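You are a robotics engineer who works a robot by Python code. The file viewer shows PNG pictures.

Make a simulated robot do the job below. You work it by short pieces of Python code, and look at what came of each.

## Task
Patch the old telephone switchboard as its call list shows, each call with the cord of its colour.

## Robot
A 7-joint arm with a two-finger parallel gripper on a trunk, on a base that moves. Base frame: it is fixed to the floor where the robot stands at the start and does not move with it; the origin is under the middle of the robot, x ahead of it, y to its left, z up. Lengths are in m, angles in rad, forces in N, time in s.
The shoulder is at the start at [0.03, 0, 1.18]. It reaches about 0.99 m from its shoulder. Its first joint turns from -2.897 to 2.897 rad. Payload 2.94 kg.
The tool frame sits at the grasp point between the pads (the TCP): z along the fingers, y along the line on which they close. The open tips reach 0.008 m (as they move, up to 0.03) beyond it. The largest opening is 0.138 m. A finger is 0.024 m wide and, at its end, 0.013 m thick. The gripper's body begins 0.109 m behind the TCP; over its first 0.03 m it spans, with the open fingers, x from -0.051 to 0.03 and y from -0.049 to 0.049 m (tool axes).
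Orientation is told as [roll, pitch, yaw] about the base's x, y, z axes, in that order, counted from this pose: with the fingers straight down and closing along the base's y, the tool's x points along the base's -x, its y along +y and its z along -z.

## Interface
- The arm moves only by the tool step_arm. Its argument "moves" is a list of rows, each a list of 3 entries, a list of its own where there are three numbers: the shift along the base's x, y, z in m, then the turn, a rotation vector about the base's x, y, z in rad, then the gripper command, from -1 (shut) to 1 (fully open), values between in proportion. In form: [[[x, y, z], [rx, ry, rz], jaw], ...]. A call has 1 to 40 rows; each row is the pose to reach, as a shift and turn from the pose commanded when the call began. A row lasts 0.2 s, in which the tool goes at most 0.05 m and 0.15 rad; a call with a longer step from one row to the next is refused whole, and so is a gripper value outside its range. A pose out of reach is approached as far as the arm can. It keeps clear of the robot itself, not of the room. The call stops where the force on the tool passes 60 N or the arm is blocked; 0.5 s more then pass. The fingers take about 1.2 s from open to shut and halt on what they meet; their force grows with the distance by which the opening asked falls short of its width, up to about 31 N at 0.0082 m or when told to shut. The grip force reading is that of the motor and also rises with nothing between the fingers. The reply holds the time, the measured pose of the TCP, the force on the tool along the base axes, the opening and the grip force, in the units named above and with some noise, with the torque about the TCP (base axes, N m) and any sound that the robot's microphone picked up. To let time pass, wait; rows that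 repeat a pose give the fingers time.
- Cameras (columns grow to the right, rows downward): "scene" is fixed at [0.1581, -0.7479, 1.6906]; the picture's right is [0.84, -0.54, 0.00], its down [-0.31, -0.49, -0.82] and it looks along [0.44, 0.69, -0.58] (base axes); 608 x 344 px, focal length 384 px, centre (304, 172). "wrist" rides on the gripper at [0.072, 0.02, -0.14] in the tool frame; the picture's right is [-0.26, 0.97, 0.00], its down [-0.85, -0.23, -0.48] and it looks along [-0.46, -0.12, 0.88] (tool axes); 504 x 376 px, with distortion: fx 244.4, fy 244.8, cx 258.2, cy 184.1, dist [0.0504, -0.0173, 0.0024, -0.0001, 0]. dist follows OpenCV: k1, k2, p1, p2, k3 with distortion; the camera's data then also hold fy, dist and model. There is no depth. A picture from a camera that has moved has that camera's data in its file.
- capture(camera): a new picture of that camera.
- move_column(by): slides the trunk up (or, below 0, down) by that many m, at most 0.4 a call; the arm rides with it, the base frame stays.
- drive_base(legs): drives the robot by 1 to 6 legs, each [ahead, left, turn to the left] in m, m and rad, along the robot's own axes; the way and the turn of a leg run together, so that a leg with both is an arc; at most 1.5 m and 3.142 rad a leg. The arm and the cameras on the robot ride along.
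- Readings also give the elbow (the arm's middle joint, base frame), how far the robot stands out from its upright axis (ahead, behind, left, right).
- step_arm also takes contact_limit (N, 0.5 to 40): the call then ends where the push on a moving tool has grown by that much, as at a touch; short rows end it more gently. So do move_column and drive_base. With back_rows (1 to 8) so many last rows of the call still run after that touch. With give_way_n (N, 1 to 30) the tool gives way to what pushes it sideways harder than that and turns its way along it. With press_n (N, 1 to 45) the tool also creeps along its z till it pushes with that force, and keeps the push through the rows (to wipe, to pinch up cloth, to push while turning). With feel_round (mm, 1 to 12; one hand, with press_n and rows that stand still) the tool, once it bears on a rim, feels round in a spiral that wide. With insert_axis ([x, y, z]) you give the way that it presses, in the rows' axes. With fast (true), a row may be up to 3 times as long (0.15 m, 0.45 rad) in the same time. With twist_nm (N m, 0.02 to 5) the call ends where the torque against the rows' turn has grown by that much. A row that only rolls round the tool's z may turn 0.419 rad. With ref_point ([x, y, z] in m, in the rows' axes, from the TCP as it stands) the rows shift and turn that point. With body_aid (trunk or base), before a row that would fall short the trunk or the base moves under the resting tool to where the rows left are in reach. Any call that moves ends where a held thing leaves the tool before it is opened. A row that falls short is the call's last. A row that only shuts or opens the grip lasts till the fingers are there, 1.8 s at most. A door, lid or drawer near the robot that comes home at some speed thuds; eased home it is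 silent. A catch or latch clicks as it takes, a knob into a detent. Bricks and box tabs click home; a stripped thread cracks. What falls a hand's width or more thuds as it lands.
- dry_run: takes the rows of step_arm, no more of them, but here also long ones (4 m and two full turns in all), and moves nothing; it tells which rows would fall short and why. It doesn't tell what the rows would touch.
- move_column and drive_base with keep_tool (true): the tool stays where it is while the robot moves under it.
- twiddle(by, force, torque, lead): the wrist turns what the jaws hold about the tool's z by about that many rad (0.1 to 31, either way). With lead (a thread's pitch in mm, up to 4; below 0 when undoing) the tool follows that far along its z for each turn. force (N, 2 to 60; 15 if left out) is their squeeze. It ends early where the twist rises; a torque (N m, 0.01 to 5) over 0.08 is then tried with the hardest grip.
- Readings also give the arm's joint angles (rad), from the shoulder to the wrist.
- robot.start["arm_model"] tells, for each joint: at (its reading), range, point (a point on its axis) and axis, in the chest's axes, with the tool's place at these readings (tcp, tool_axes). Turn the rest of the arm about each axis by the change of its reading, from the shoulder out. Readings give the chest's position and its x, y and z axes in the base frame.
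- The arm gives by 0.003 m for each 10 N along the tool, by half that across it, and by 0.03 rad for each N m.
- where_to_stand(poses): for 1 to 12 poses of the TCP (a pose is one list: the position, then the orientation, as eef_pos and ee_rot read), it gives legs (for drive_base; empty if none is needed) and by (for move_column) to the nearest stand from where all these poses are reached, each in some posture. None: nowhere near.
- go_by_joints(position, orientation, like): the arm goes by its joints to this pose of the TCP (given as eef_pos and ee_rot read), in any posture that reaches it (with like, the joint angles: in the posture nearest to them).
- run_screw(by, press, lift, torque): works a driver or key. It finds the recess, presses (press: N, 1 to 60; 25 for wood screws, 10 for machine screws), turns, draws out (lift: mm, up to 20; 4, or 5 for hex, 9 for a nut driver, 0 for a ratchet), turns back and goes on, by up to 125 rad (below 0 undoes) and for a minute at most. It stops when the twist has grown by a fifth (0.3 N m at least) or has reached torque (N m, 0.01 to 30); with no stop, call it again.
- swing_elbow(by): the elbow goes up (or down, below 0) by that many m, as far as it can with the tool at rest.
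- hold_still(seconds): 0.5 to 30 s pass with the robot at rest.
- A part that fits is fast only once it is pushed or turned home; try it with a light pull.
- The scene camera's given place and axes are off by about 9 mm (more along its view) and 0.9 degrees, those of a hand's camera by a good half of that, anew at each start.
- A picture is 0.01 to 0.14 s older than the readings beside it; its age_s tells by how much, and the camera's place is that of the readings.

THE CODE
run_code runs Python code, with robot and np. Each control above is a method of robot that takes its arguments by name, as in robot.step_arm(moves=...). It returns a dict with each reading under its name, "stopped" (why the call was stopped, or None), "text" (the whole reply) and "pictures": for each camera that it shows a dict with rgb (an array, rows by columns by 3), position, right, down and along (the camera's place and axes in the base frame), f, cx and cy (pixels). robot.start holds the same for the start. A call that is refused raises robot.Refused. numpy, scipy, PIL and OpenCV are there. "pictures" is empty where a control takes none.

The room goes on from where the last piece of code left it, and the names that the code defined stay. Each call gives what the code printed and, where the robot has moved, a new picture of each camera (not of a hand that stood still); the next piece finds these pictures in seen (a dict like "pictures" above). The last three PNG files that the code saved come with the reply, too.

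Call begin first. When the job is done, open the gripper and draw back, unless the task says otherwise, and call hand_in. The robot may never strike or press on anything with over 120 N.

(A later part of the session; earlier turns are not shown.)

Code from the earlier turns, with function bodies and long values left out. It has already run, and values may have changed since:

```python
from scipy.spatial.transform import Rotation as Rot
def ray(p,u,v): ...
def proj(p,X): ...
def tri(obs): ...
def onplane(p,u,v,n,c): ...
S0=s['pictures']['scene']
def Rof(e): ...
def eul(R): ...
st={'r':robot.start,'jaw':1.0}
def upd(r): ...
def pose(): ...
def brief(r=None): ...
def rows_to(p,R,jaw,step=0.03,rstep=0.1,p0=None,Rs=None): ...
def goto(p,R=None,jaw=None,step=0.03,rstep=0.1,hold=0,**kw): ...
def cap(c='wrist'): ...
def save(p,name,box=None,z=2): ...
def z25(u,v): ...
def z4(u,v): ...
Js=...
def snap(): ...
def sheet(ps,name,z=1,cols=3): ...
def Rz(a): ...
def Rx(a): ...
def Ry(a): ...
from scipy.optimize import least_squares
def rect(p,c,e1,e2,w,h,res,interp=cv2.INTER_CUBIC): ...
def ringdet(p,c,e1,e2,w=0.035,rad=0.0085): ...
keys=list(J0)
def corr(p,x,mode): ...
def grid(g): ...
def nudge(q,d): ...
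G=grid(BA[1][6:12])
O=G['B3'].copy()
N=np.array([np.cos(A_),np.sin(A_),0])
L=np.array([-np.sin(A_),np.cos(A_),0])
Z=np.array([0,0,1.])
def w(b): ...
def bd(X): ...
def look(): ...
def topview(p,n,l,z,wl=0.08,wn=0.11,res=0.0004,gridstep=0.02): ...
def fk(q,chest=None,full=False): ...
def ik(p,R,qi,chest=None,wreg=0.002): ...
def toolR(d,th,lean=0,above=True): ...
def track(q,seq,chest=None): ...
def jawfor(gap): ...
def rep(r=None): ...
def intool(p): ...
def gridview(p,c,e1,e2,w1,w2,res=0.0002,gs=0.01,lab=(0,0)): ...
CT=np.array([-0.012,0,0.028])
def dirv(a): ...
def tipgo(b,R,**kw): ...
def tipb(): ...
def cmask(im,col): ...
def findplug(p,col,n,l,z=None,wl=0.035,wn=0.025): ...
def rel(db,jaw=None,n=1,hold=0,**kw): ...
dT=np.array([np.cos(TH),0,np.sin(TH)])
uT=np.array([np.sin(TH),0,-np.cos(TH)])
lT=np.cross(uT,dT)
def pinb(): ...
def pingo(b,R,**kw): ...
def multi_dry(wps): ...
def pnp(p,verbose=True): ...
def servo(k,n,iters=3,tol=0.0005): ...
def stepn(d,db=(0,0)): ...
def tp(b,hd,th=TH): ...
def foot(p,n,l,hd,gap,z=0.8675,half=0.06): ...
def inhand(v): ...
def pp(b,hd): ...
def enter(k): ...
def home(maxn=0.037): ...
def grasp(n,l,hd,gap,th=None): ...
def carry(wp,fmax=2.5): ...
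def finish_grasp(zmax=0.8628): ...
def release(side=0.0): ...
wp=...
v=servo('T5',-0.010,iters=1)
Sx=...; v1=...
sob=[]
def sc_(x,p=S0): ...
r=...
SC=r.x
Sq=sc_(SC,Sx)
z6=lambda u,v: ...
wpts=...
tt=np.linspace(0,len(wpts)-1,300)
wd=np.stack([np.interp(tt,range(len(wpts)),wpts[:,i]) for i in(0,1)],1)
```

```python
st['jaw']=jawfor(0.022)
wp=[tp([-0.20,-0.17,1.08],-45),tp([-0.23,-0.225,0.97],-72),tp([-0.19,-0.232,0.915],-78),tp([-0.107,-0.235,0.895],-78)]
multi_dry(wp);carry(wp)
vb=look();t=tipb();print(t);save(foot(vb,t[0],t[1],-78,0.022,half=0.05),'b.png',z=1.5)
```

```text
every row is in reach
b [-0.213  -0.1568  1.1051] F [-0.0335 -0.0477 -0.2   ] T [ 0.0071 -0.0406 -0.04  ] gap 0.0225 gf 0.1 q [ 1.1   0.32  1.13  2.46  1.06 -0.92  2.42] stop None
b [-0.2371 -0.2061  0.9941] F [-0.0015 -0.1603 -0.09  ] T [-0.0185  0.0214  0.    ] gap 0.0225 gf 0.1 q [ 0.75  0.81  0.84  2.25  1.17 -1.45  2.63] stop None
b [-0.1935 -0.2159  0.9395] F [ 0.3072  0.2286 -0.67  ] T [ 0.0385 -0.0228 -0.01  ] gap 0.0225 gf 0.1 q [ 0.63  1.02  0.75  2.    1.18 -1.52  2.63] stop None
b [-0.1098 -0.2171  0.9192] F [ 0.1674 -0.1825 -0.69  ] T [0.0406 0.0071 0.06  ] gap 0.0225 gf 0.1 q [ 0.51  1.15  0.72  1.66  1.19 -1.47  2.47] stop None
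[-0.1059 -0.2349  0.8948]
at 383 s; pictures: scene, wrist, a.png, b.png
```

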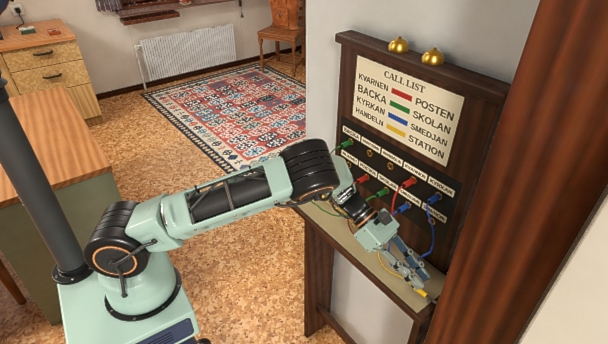

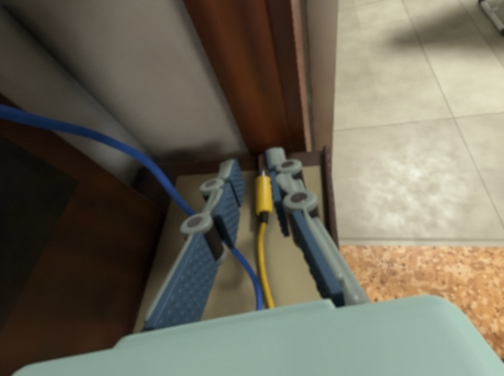

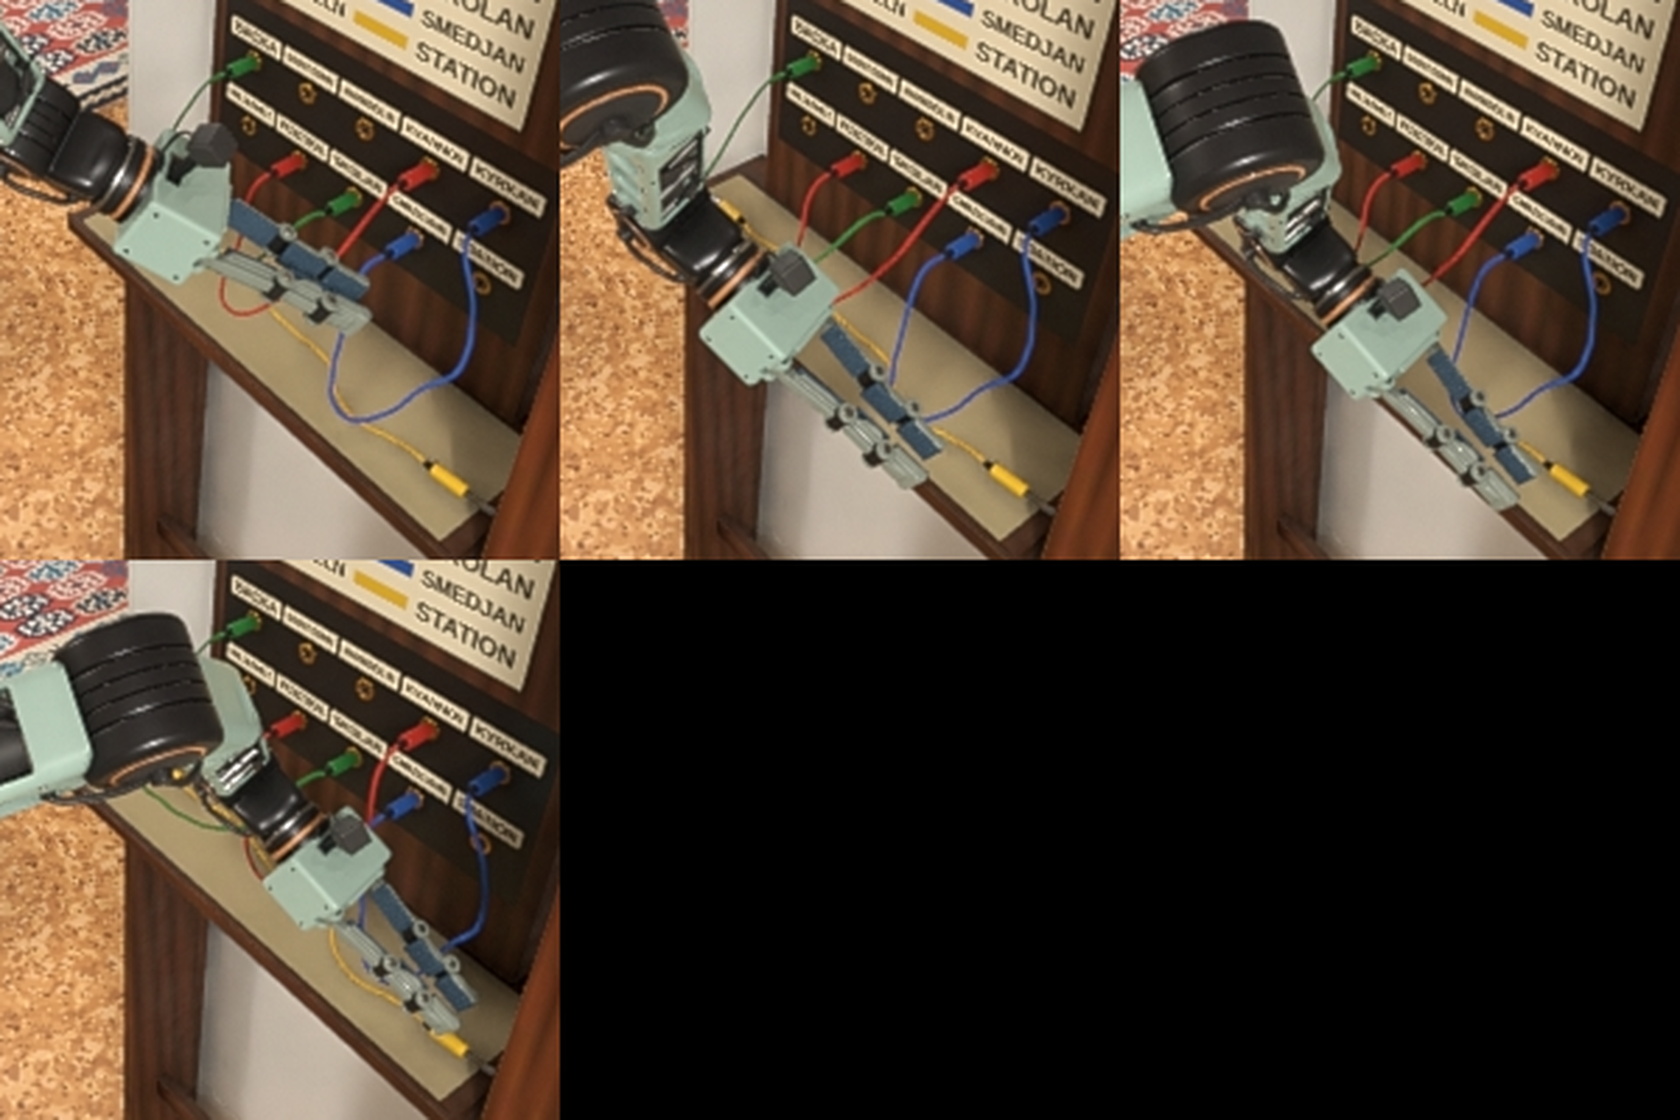

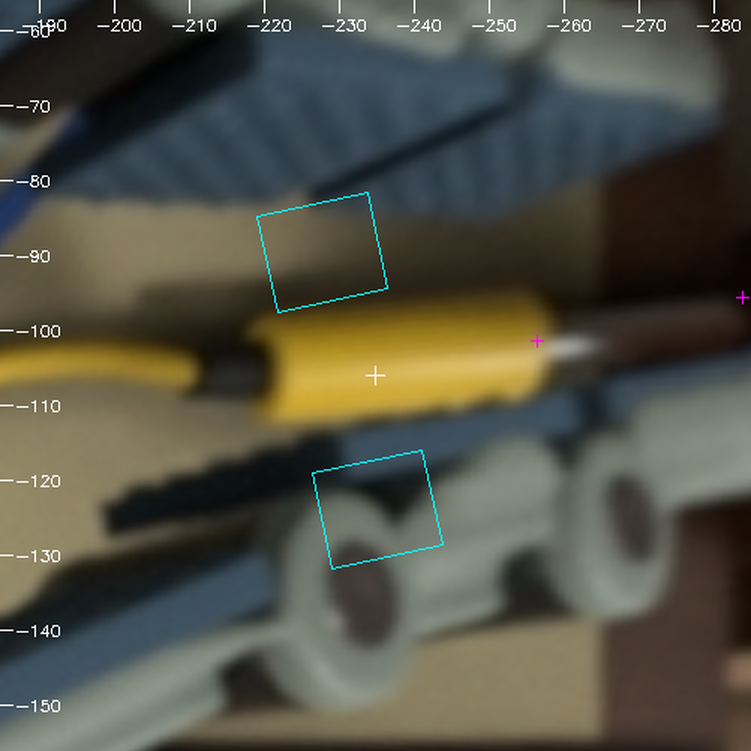

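```python
goto(*tp([-0.1045,-0.2355,0.882],-79),step=0.004,hold=2,contact_limit=4);rep();print(tipb())
finish_grasp()
```

```text
b [-0.1072 -0.2178  0.9067] F [-0.3007 -0.1388  0.02  ] T [ 0.0085 -0.0207  0.01  ] gap 0.0225 gf 0.0 q [ 0.51  1.19  0.72  1.63  1.19 -1.48  2.46] stop None
[-0.1039 -0.2355  0.8821]
b [-0.1075 -0.2181  0.8856] F [-0.3279 -0.3775  1.6   ] T [-0.0029 -0.0399  0.    ] gap 0.0225 gf 0.3 q [ 0.49  1.23  0.7   1.6   1.17 -1.47  2.49] stop stopped in row 14: the force on the tool changed by as much as was asked; the commanded pose now lies on the row's line, as far along as the tool got
[-0.1041 -0.2359  0.8611]
b [-0.1075 -0.2181  0.8856] F [ 0.0755 -0.0656  0.23  ] T [ 0.0256 -0.062   0.06  ] gap 0.0139 gf 30.9 q [ 0.49  1.23  0.7   1.6   1.17 -1.47  2.48] stop None
[-0.1042 -0.236   0.8611]
b [-0.1066 -0.2171  0.9055] F [-0.2636 -0.0412  0.06  ] T [-0.0228 -0.0385  0.03  ] gap 0.0139 gf 31.0 q [ 0.5   1.19  0.71  1.62  1.19 -1.48  2.47] stop None
at 391 s; pictures: scene, wrist, a.png, b.png
```

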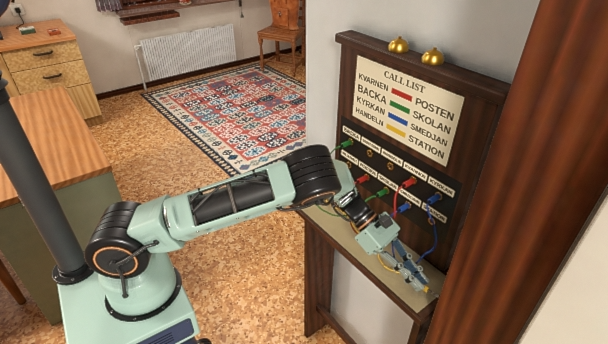

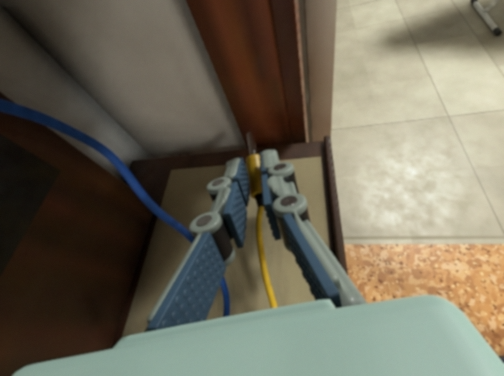

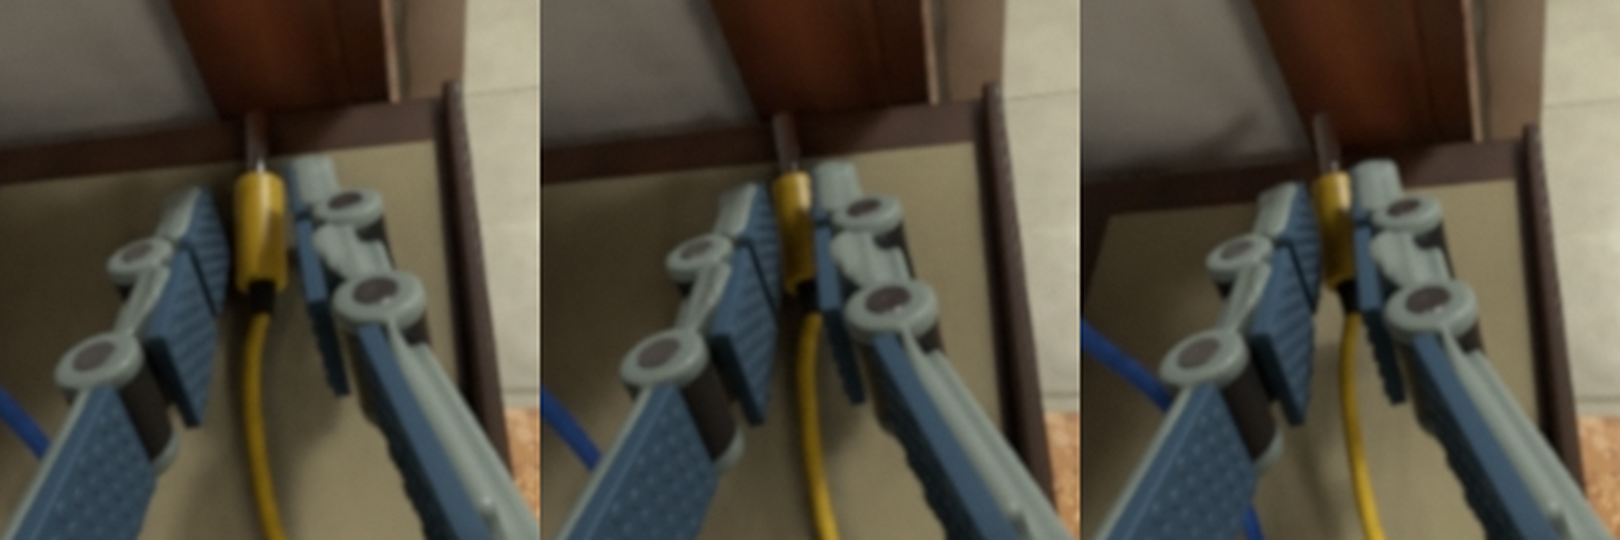

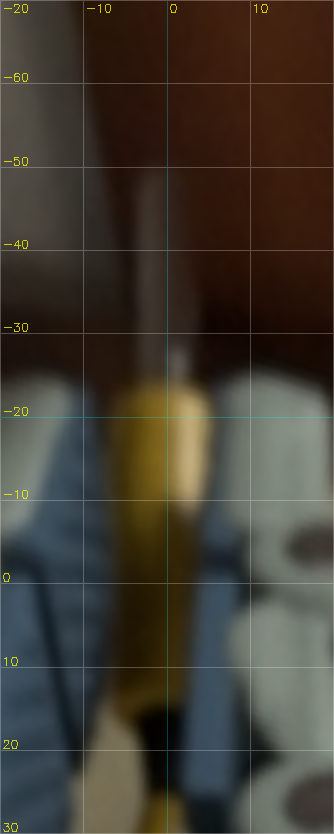

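```python
PIN=CT+uT*0.0065+dT*0.049+lT*0.0004
wp=[tp([-0.19,-0.185,0.895],-76),tp([-0.20,-0.14,0.965],-50),pp([-0.095,-0.145,1.0],-15),pp([-0.022,-0.155,0.995],0)]
multi_dry(wp);carry(wp)
v=look();save(inhand(v),'b.png',z=1)
```

```text
every row is in reach
b [-0.1971 -0.1675  0.9182] F [-0.4545  0.0928  0.01  ] T [ 0.0392 -0.0128  0.02  ] gap 0.0139 gf 30.8 q [ 0.54  1.07  0.75  2.02  1.19 -1.57  2.71] stop None
b [-0.2097 -0.1265  0.9902] F [-0.091   0.5479 -0.05  ] T [-0.0271  0.042   0.01  ] gap 0.0139 gf 30.4 q [ 0.69  0.77  0.86  2.42  0.94 -1.38  2.64] stop None
b [-0.1602 -0.1277  1.0168] F [-0.0019  0.5315 -0.01  ] T [0.0413 0.0171 0.02  ] gap 0.0139 gf 31.1 q [ 1.1   0.64  0.86  2.44  0.15 -0.79  2.55] stop None
b [-0.0916 -0.1554  1.0148] F [ 0.4182 -0.0401 -0.01  ] T [ 0.0214  0.0185 -0.01  ] gap 0.0139 gf 30.9 q [ 1.23  0.84  0.93  2.13 -0.22 -0.4   2.51] stop None
at 401 s; pictures: scene, wrist, a.png, b.png
```

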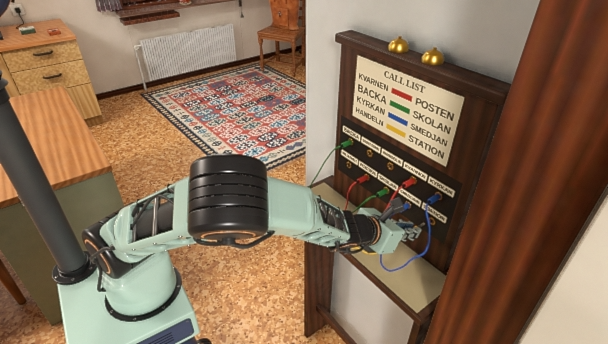

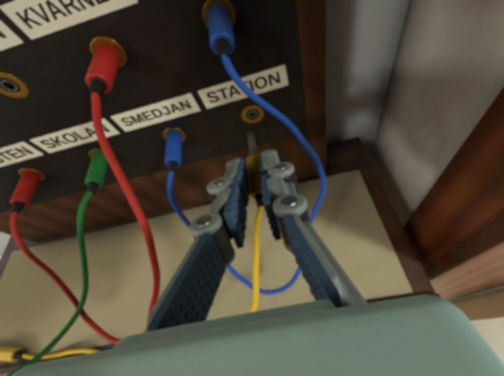

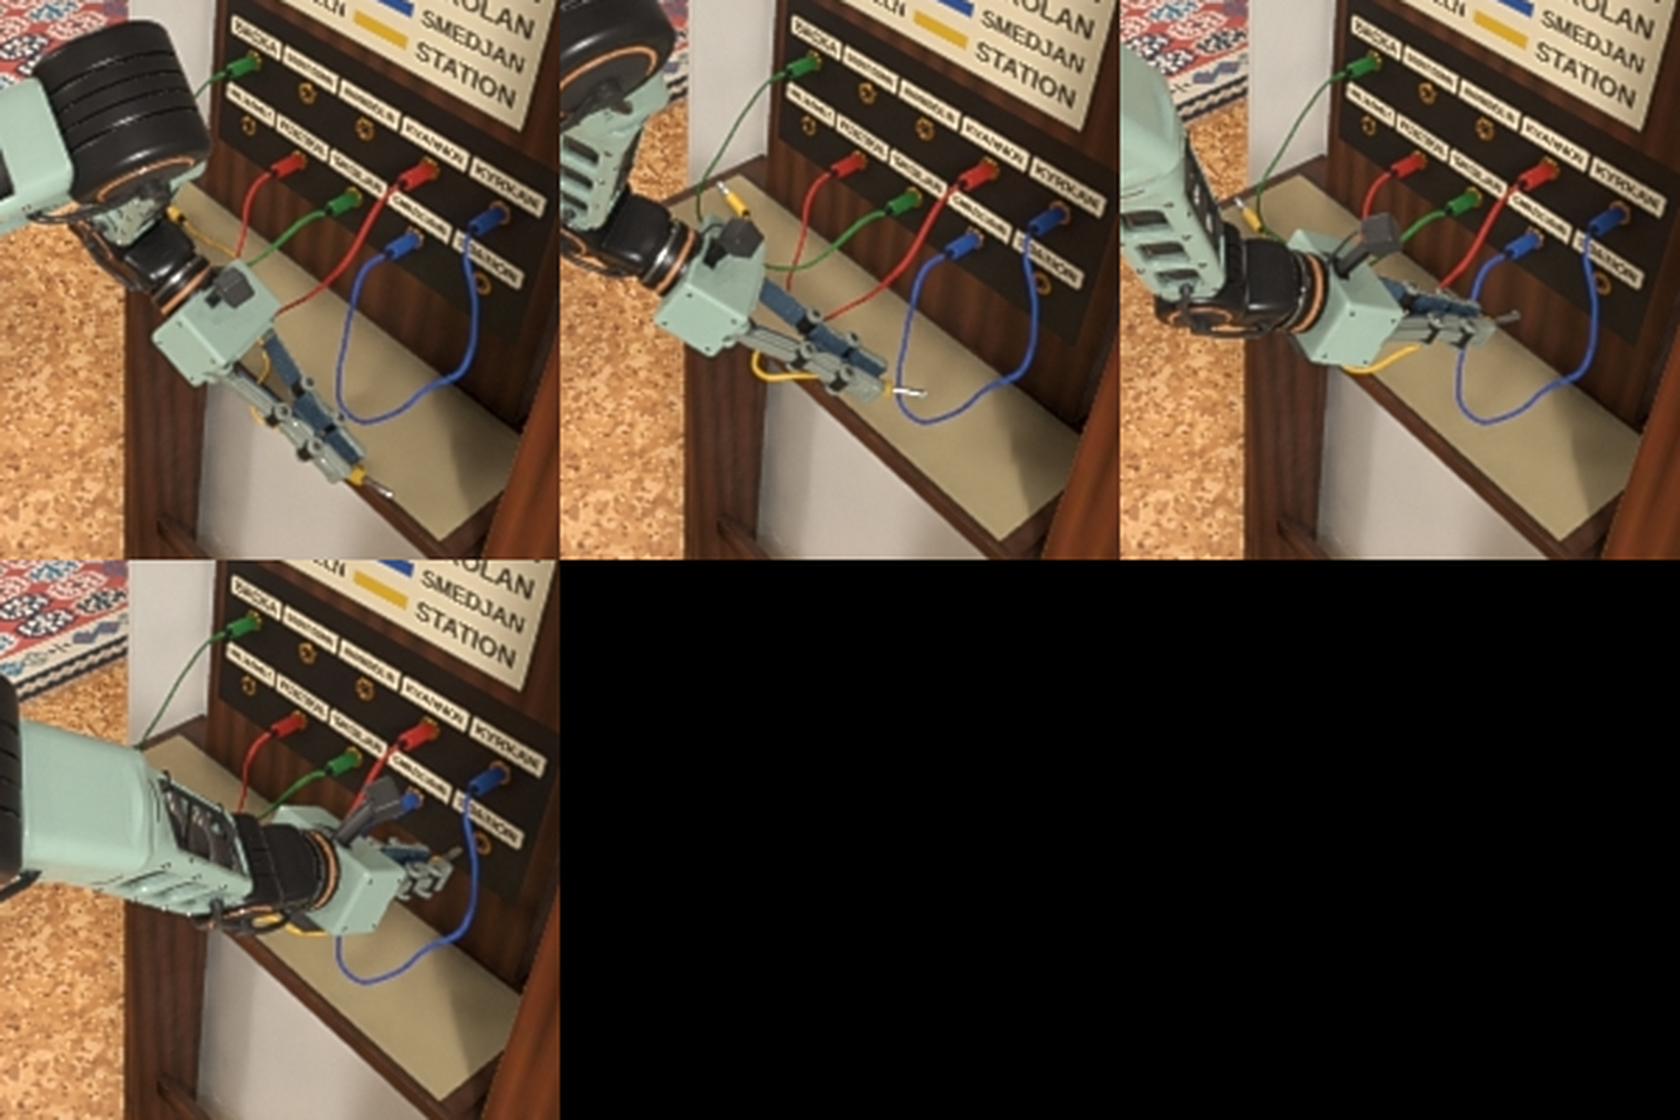

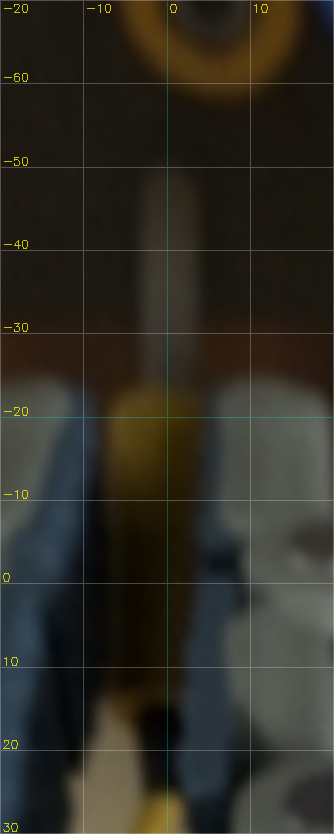

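```python
PIN=CT+uT*0.0065+dT*0.049-lT*0.0003
v=servo('B5',-0.010,iters=1)
if enter('B5'): ok=home()
```

```text
pnp ['B5'] [ 0.0007 -0.0001  0.0008] [-0.     -0.0003 -0.    ] rms 0.01
pin [-0.0237 -0.1554  0.9976] err [ 0.0137 -0.0043 -0.0024] dir [ 1.      0.0053 -0.0018]
no rings
pin [-0.0093 -0.16    0.9942] err [-0.0007  0.0004  0.001 ] dir [ 1.      0.0072 -0.0022]
no rings
pin [-0.0093 -0.16    0.9942] err [0.0053 0.0004 0.001 ] dir [ 1.      0.0072 -0.0022]
no rings
pin [-0.0048 -0.1576  0.9947] err [ 0.0008 -0.002   0.0004] dir [ 1.      0.0074 -0.0042]
b [-0.0558 -0.1601  1.0132] F [-0.9693 -0.933  -2.7   ] T [0.0015 0.1603 0.    ] gap 0.0139 gf 31.0 q [ 1.14  0.87  0.89  2.02 -0.17 -0.35  2.5 ] stop None
[ 0.0113 -0.1601  0.9948]
[ 0.0119 -0.1602  0.9944] [-2.4  0.1 -1.2] [ 0.02  0.08 -0.02] []
[ 0.0137 -0.1608  0.9947] [-3.9 -0.4 -0.5] [ 0.02  0.12 -0.07] []
[ 0.0167 -0.1608  0.9951] [-2.2 -0.9 -0.8] [-0.03  0.1  -0.08] []
[ 0.0187 -0.1594  0.9961] [-2.7 -1.4 -1.2] [-0.01  0.1  -0.11] []
[ 0.0191 -0.1598  0.9945] [-3.8 -0.4 -1. ] [-0.02  0.11 -0.05] []
[ 0.0201 -0.1601  0.9949] [-6.4 -0.3 -0.5] [ 0.    0.17 -0.02] []
[ 0.0224 -0.1594  0.9953] [-9.3 -0.3  0.1] [-0.03  0.13 -0.04] []
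[ 0.0232 -0.1605  0.9945] [-8.2 -0.4 -0.6] [-0.05  0.18 -0.03] []
[ 0.0256 -0.1592  0.9949] [-7.8 -0.7 -0.6] [ 0.02  0.16 -0.07] []
[ 0.0282 -0.1594  0.9942] [-8.2 -1.  -0.8] [ 0.    0.19 -0.04] []
[ 0.0308 -0.1601  0.9949] [-7.7 -0.5 -0.7] [ 0.03  0.21 -0.02] []
[ 0.0307 -0.1602  0.9957] [-8.  -0.2 -1.2] [ 0.    0.18 -0.06] ['heard: snap']
[ 0.0308 -0.16    0.9957] [-11.6  -0.4  -0.6] [-0.02  0.19 -0.01] []
[ 0.0308 -0.1602  0.9956] [-15.5   0.4   0. ] [-0.    0.21  0.07] []
[ 0.0309 -0.1602  0.9952] [-20.3   0.3   1. ] [ 0.02  0.28 -0.02] []
[ 0.0309 -0.1603  0.9953] [-16.7  -0.4   0.4] [-0.04  0.31  0.01] []
[ 0.0308 -0.1601  0.9954] [-12.7  -0.    0.2] [-0.02  0.28 -0.03] []
[ 0.0309 -0.1603  0.9953] [-8.4 -0.6 -1. ] [-0.    0.24  0.03] []
[ 0.0309 -0.1602  0.9957] [-5.7 -0.5 -1.2] [ 0.    0.16 -0.05] []
[ 0.0308 -0.1602  0.9956] [-2.9 -0.1 -1.4] [ 0.01  0.17 -0.04] []
[ 0.0309 -0.1602  0.9958] [-1.5 -0.6 -1.5] [-0.01  0.13  0.01] []
[ 0.0309 -0.1604  0.9959] [ 2.2 -0.2 -0.9] [ 0.    0.03 -0.01] []
snap True depth 0.030856608492651195 after pull 0.030854558427564266
at 421 s; pictures: scene, wrist, b.png
```

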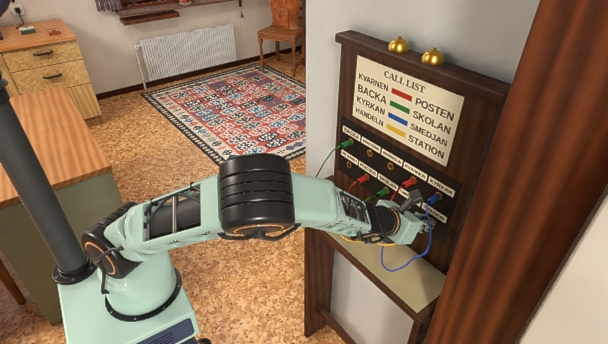

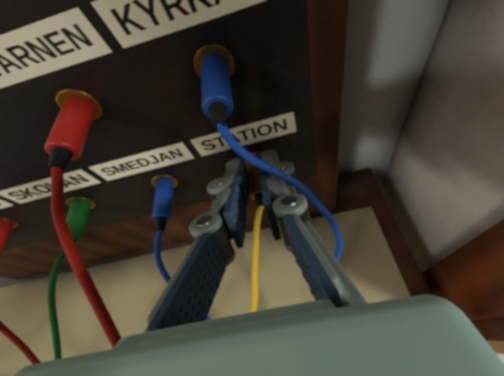

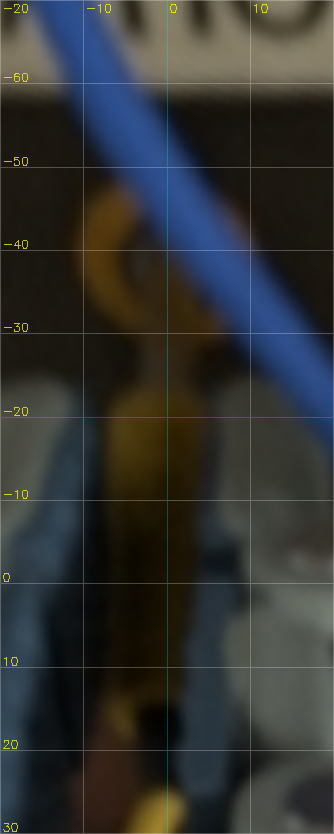

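```python
rel([0.0006,0,0],hold=1)
rel([0,0,0],jaw=jawfor(0.024),hold=3);rep()
rel([-0.03,0.001,0.004],n=6,hold=1,contact_limit=3);rep();a=look()
if not st['r']['stopped']:
    rel([-0.03,0.003,0.014],n=6,hold=1,contact_limit=3);rep()
b=look()
if not st['r']['stopped']:
    rel([-0.05,0.01,0.05],n=6,hold=1,contact_limit=3);rep()
c=look()
sheet([a,b,c],'a.png',cols=3,z=1.1)
```

```text
b [-0.0362 -0.1607  1.0133] F [ 0.7098  0.3902 -0.29  ] T [ 0.    0.   -0.02] gap 0.0236 gf 0.1 q [ 1.1   0.9   0.88  1.95 -0.15 -0.33  2.48] stop None
b [-0.0656 -0.1596  1.0163] F [ 0.2276 -1.0189  0.    ] T [ 0.0093 -0.0107  0.    ] gap 0.0236 gf 0.0 q [ 1.17  0.86  0.9   2.05 -0.2  -0.36  2.52] stop None
b [-0.095  -0.1561  1.0316] F [-0.3207 -0.2777  0.8   ] T [ 0.0278 -0.0321  0.02  ] gap 0.0236 gf 0.1 q [ 1.27  0.8   0.96  2.15 -0.21 -0.37  2.53] stop None
b [-0.1458 -0.1459  1.0789] F [-0.178   0.3136 -0.3   ] T [-0.0285  0.0221 -0.01  ] gap 0.0236 gf 0.1 q [ 1.52  0.66  1.17  2.3  -0.22 -0.31  2.59] stop None
at 429 s; pictures: scene, wrist, a.png
```

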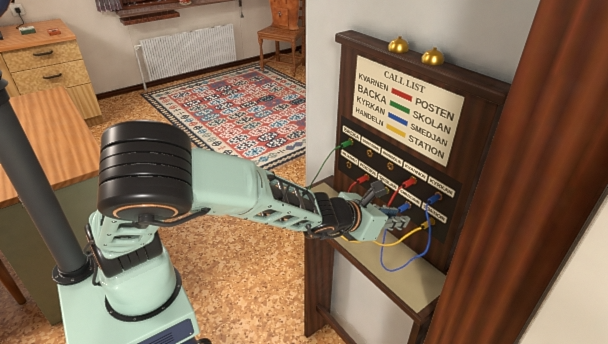

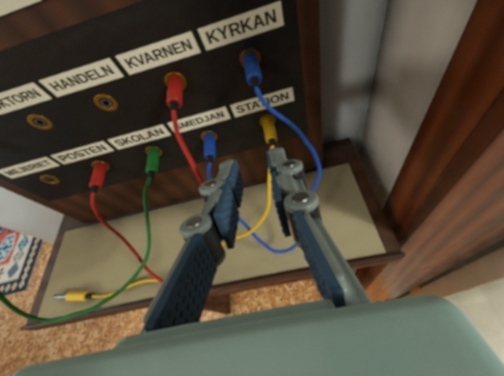

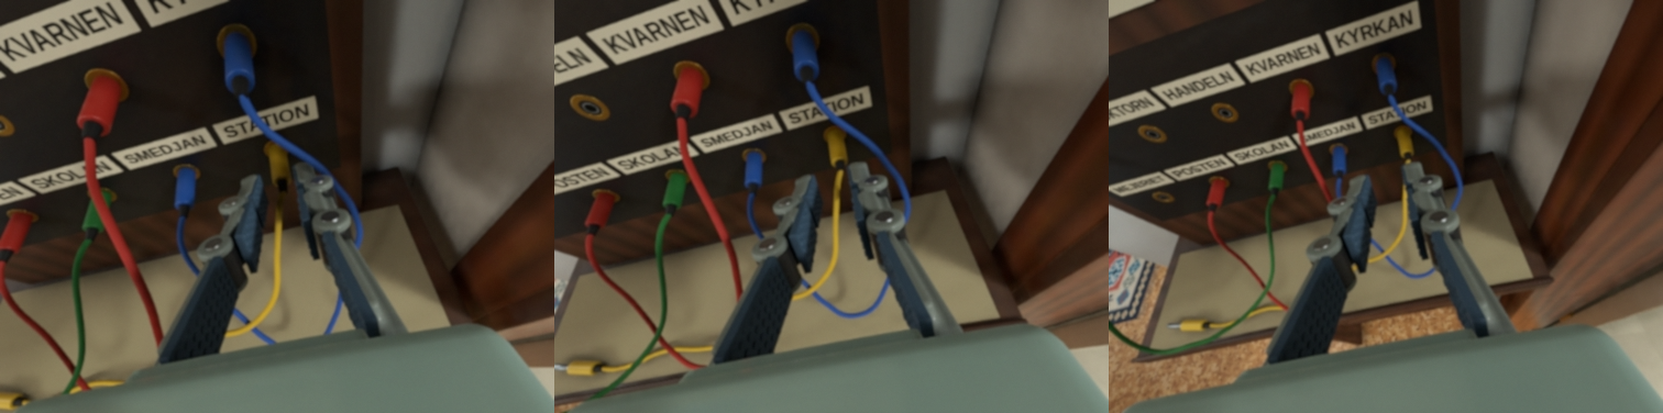

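```python
wp=[tp([-0.15,-0.05,1.13],0),tp([-0.19,0.10,1.12],35),tp([-0.22,0.20,1.02],62)]
st['jaw']=jawfor(0.03)
multi_dry(wp);carry(wp)
v4=look();save(topview(v4,-0.11,0.16,0.8675,wl=0.12,wn=0.08,res=0.00025),'b.png',z=1)
```

```text
every row is in reach
b [-0.1683 -0.05    1.1559] F [-0.3147  0.5038  0.21  ] T [ 0.0506  0.0064 -0.01  ] gap 0.0296 gf 0.1 q [ 1.8   0.38  1.68  2.44  0.12 -0.27  2.6 ] stop None
b [-0.2068  0.0908  1.1446] F [-0.129  -0.1211 -0.29  ] T [ 0.0078 -0.0306 -0.02  ] gap 0.0296 gf 0.0 q [ 1.64  0.76  1.7   2.44 -0.11  0.01  2.34] stop None
b [-0.2265  0.1836  1.0437] F [ 0.0471  0.2372 -0.46  ] T [ 0.0192 -0.0114 -0.01  ] gap 0.0296 gf 0.0 q [ 1.25  1.13  1.38  2.33 -0.38  0.16  2.09] stop None
at 438 s; pictures: scene, wrist, a.png, b.png
```

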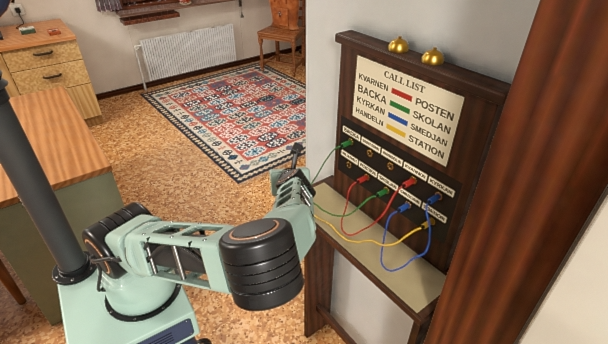

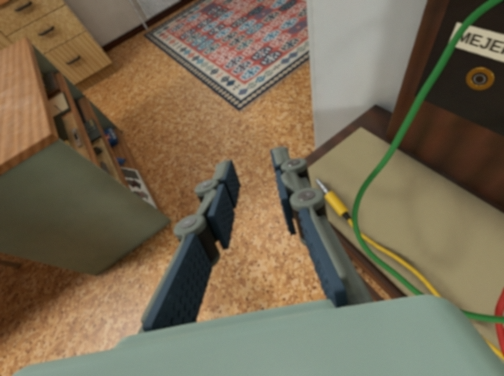

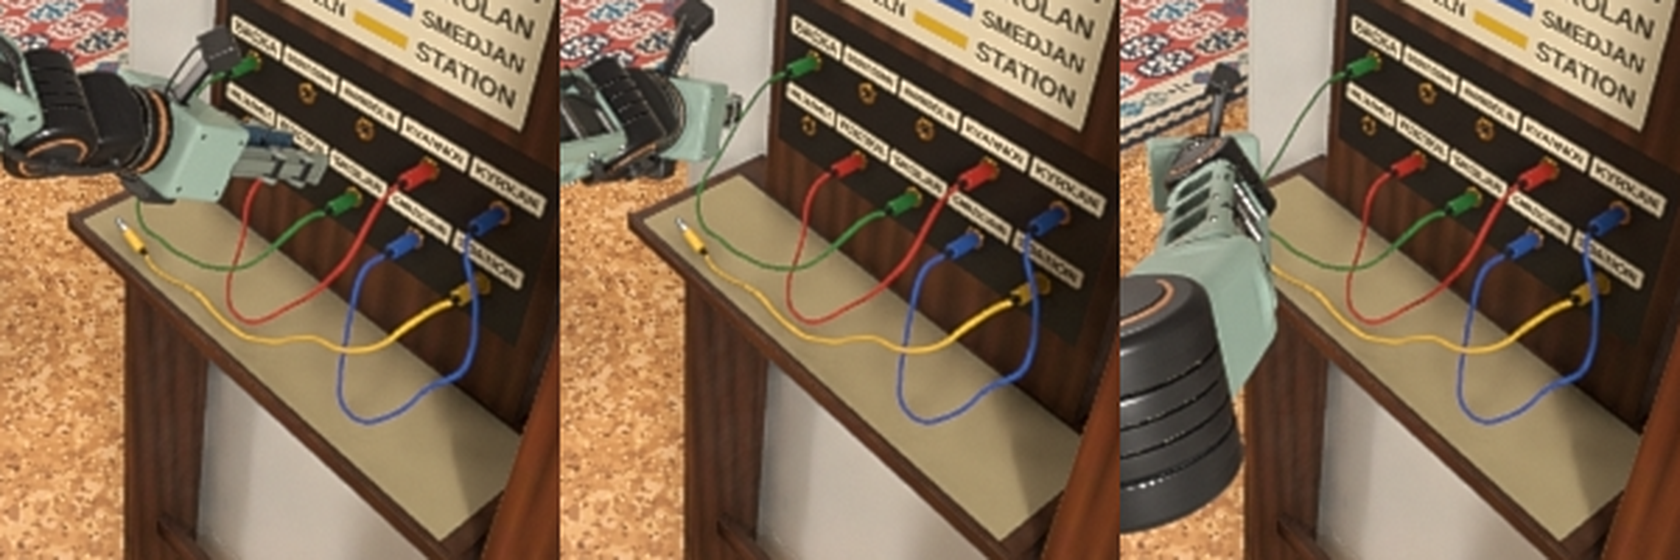

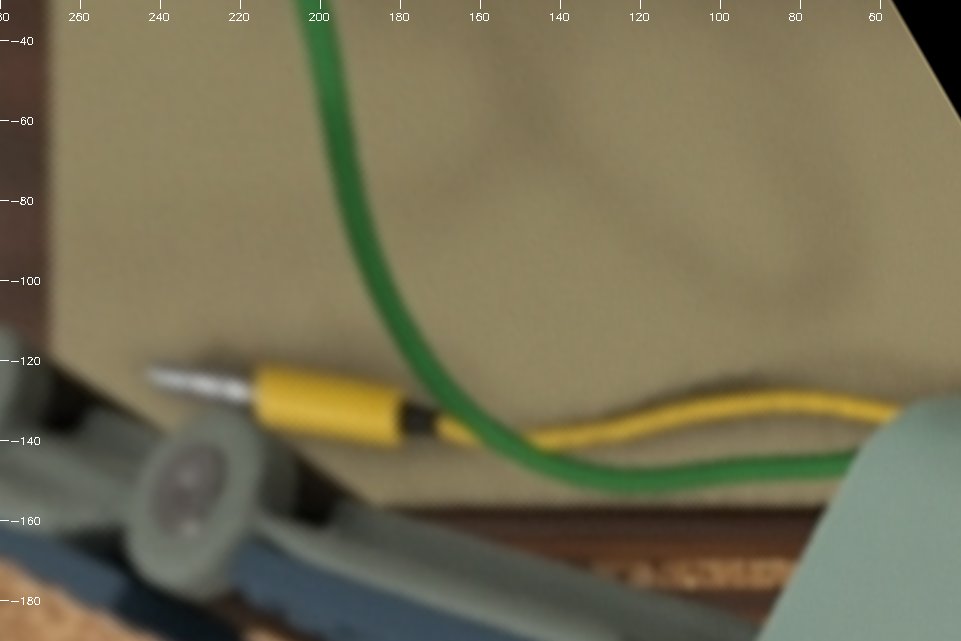

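```python
st['jaw']=jawfor(0.0195)
wp=[tp([-0.21,0.225,0.955],76),tp([-0.16,0.215,0.905],82),tp([-0.1315,0.195,0.888],82)]
multi_dry(wp);carry(wp)
vb=look();t=tipb();print(t);save(foot(vb,t[0],t[1],82,0.0195,half=0.05),'b.png',z=1.5)
```

```text
every row is in reach
b [-0.2136  0.2061  0.9813] F [ 0.2529  0.032  -0.51  ] T [-0.0114 -0.0192  0.06  ] gap 0.0198 gf 0.0 q [ 1.08  1.36  1.28  2.1  -0.48  0.42  1.92] stop None
b [-0.1647  0.1969  0.927 ] F [ 0.0776 -0.0357 -0.13  ] T [ 0.0085 -0.0207 -0.03  ] gap 0.0198 gf 0.0 q [ 0.96  1.52  1.27  1.81 -0.49  0.64  1.76] stop None
b [-0.1334  0.177   0.9126] F [ 0.0719 -0.1154 -0.02  ] T [ 0.0085 -0.0207 -0.01  ] gap 0.0198 gf 0.1 q [ 0.92  1.56  1.26  1.66 -0.48  0.73  1.7 ] stop None
[-0.1309  0.1949  0.8881]
at 443 s; pictures: scene, wrist, a.png, b.png
```

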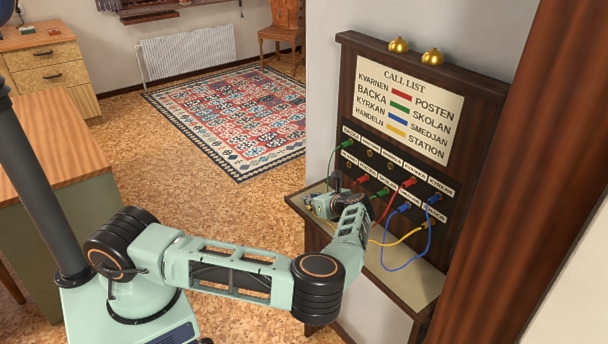

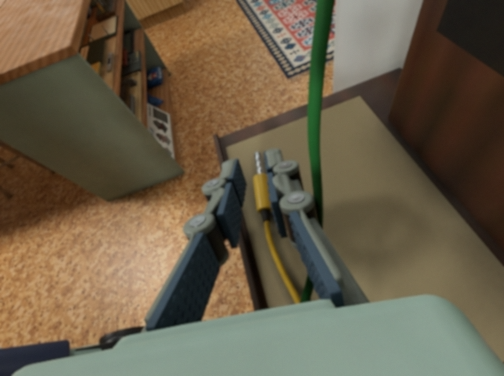

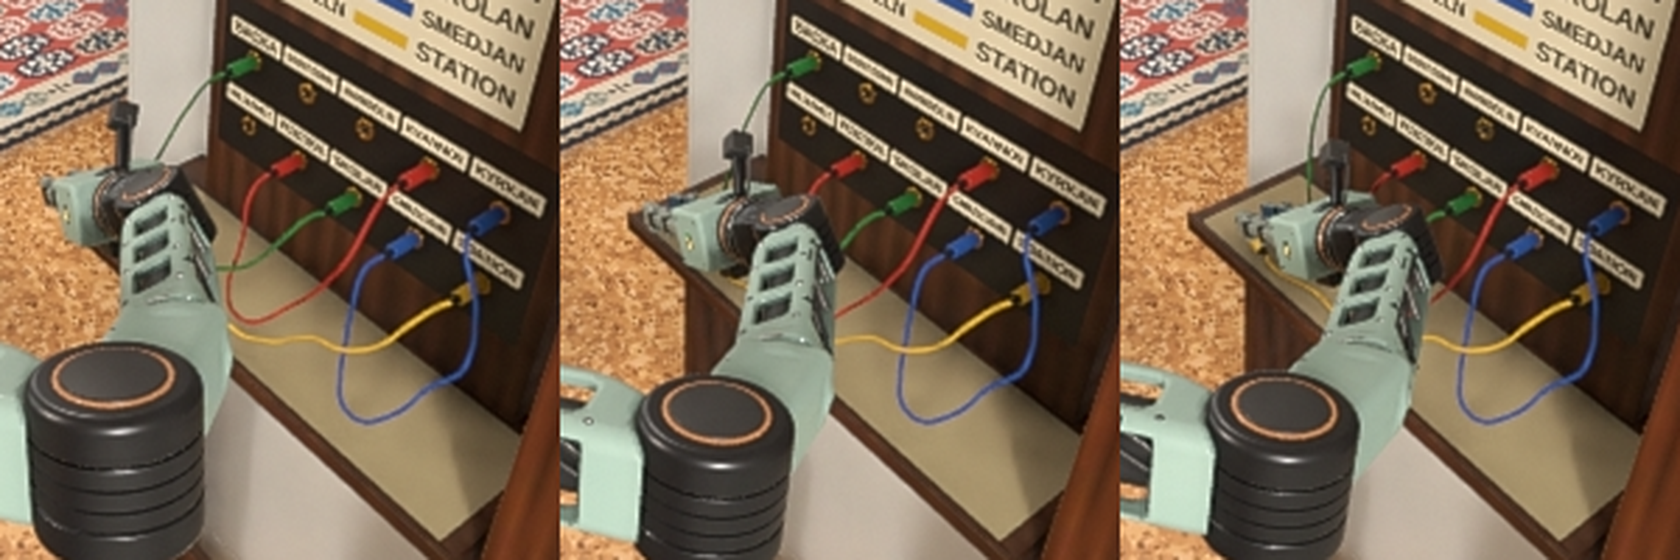

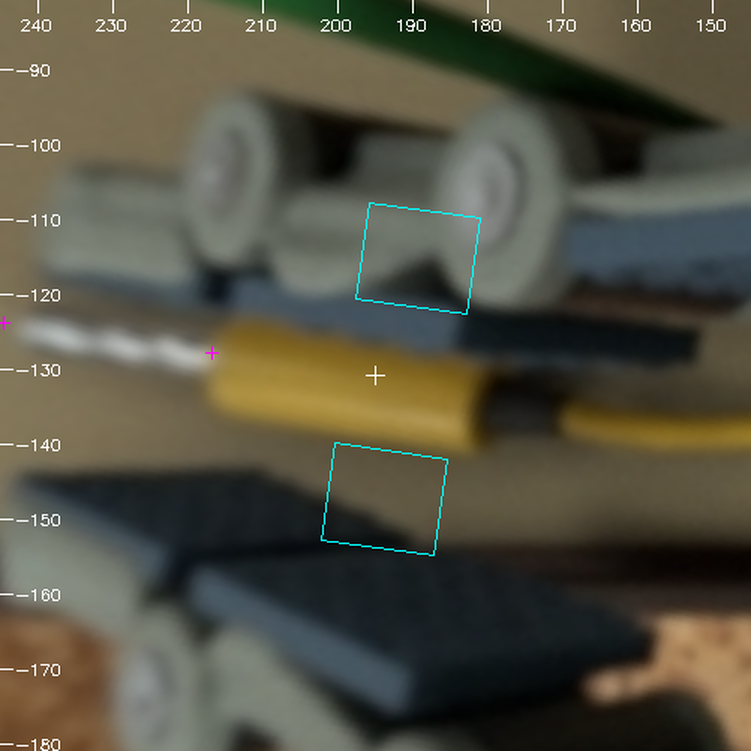

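```python
rel([-0.0008,0,-0.006],n=2,hold=2,contact_limit=4);rep();print(tipb())
finish_grasp()
```

```text
b [-0.1341  0.1774  0.9085] F [-0.0883  0.1668  0.12  ] T [-0.0285  0.0221 -0.03  ] gap 0.0198 gf 0.0 q [ 0.92  1.56  1.26  1.66 -0.48  0.72  1.7 ] stop None
[-0.1315  0.1953  0.884 ]
b [-0.1342  0.1765  0.8855] F [-0.4701  0.4348  1.1   ] T [ 0.0399 -0.0029 -0.04  ] gap 0.0198 gf 0.1 q [ 0.92  1.62  1.24  1.63 -0.52  0.72  1.68] stop stopped in row 14: the force on the tool changed by as much as was asked; the commanded pose now lies on the row's line, as far along as the tool got
[-0.1316  0.1944  0.861 ]
b [-0.1342  0.1764  0.8855] F [0.0336 0.1881 0.05  ] T [-0.0185  0.0214 -0.02  ] gap 0.014 gf 31.3 q [ 0.92  1.62  1.24  1.63 -0.52  0.72  1.68] stop None
[-0.1316  0.1943  0.861 ]
b [-0.135   0.1775  0.9054] F [ 0.2351  0.0633 -0.38  ] T [ 0.01   -0.0007  0.    ] gap 0.014 gf 31.3 q [ 0.92  1.58  1.26  1.66 -0.5   0.72  1.7 ] stop None
at 451 s; pictures: scene, wrist, a.png, b.png
```

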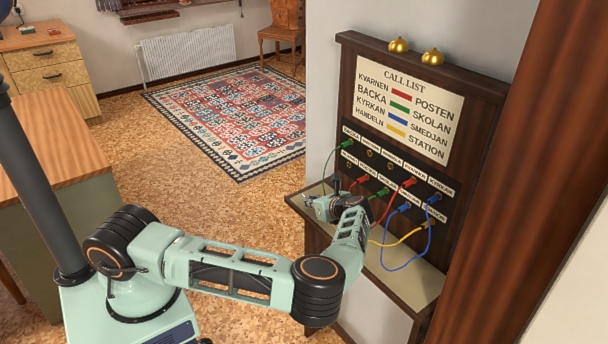

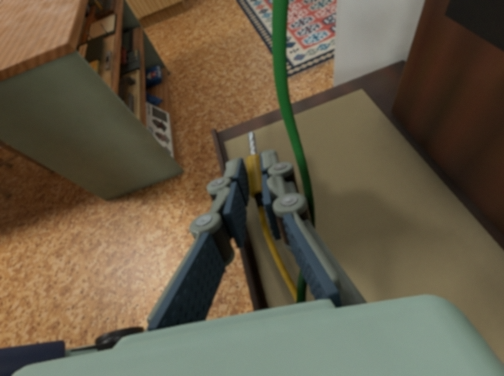

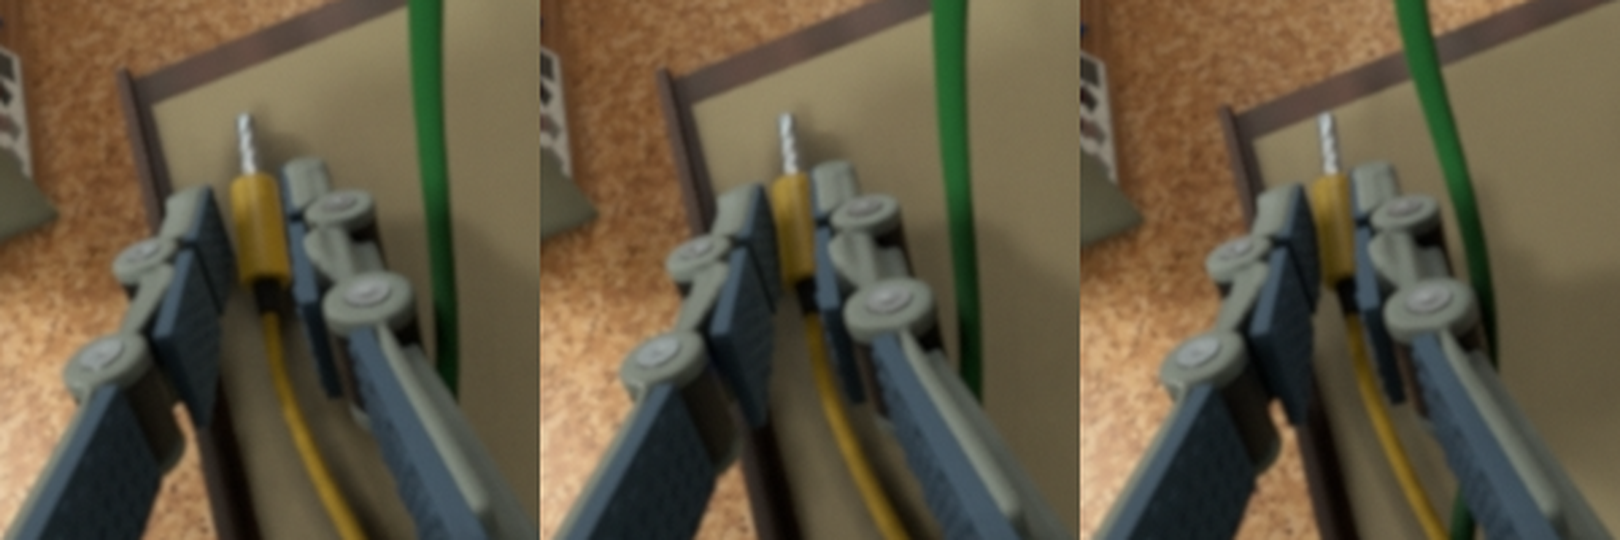

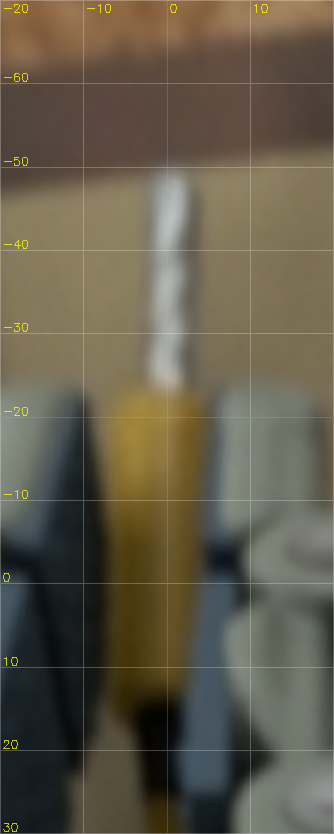

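```python
PIN=CT+uT*0.0065+dT*0.049-lT*0.0006
wp=[tp([-0.22,0.135,0.90],80),tp([-0.25,0.09,0.99],66),tp([-0.21,0.035,1.085],38),pp([-0.075,0.008,1.10],8),pp([-0.025,0,1.08],0)]
multi_dry(wp);carry(wp)
v=look();save(inhand(v),'b.png',z=1)
```

```text
every row is in reach
b [-0.2215  0.1152  0.9256] F [-0.5137 -0.0333 -0.28  ] T [-0.0278  0.0321  0.01  ] gap 0.014 gf 31.4 q [ 1.23  1.5   1.25  1.96 -0.48  0.71  1.67] stop None
b [-0.2576  0.0745  1.0138] F [-0.1669 -0.369  -0.3   ] T [-0.0114 -0.0192  0.02  ] gap 0.014 gf 31.1 q [ 1.53  1.29  1.39  2.24 -0.38  0.55  1.84] stop None
b [-0.2248  0.0234  1.1079] F [-0.282   0.2609 -0.22  ] T [ 0.0392 -0.0128 -0.02  ] gap 0.014 gf 30.4 q [ 1.76  0.96  1.62  2.39 -0.15  0.21  2.11] stop None
b [-0.1418 -0.0013  1.1179] F [ 0.1639  0.1887 -0.38  ] T [0.   0.   0.03] gap 0.014 gf 31.1 q [ 1.47  0.49  1.46  2.4   0.18 -0.32  2.43] stop None
b [-0.0931  0.0017  1.0981] F [-0.0562  0.1945 -0.68  ] T [-0.0107 -0.0093 -0.02  ] gap 0.014 gf 30.8 q [ 1.04  0.46  1.12  2.29  0.4  -0.46  2.4 ] stop None
at 462 s; pictures: scene, wrist, a.png, b.png
```

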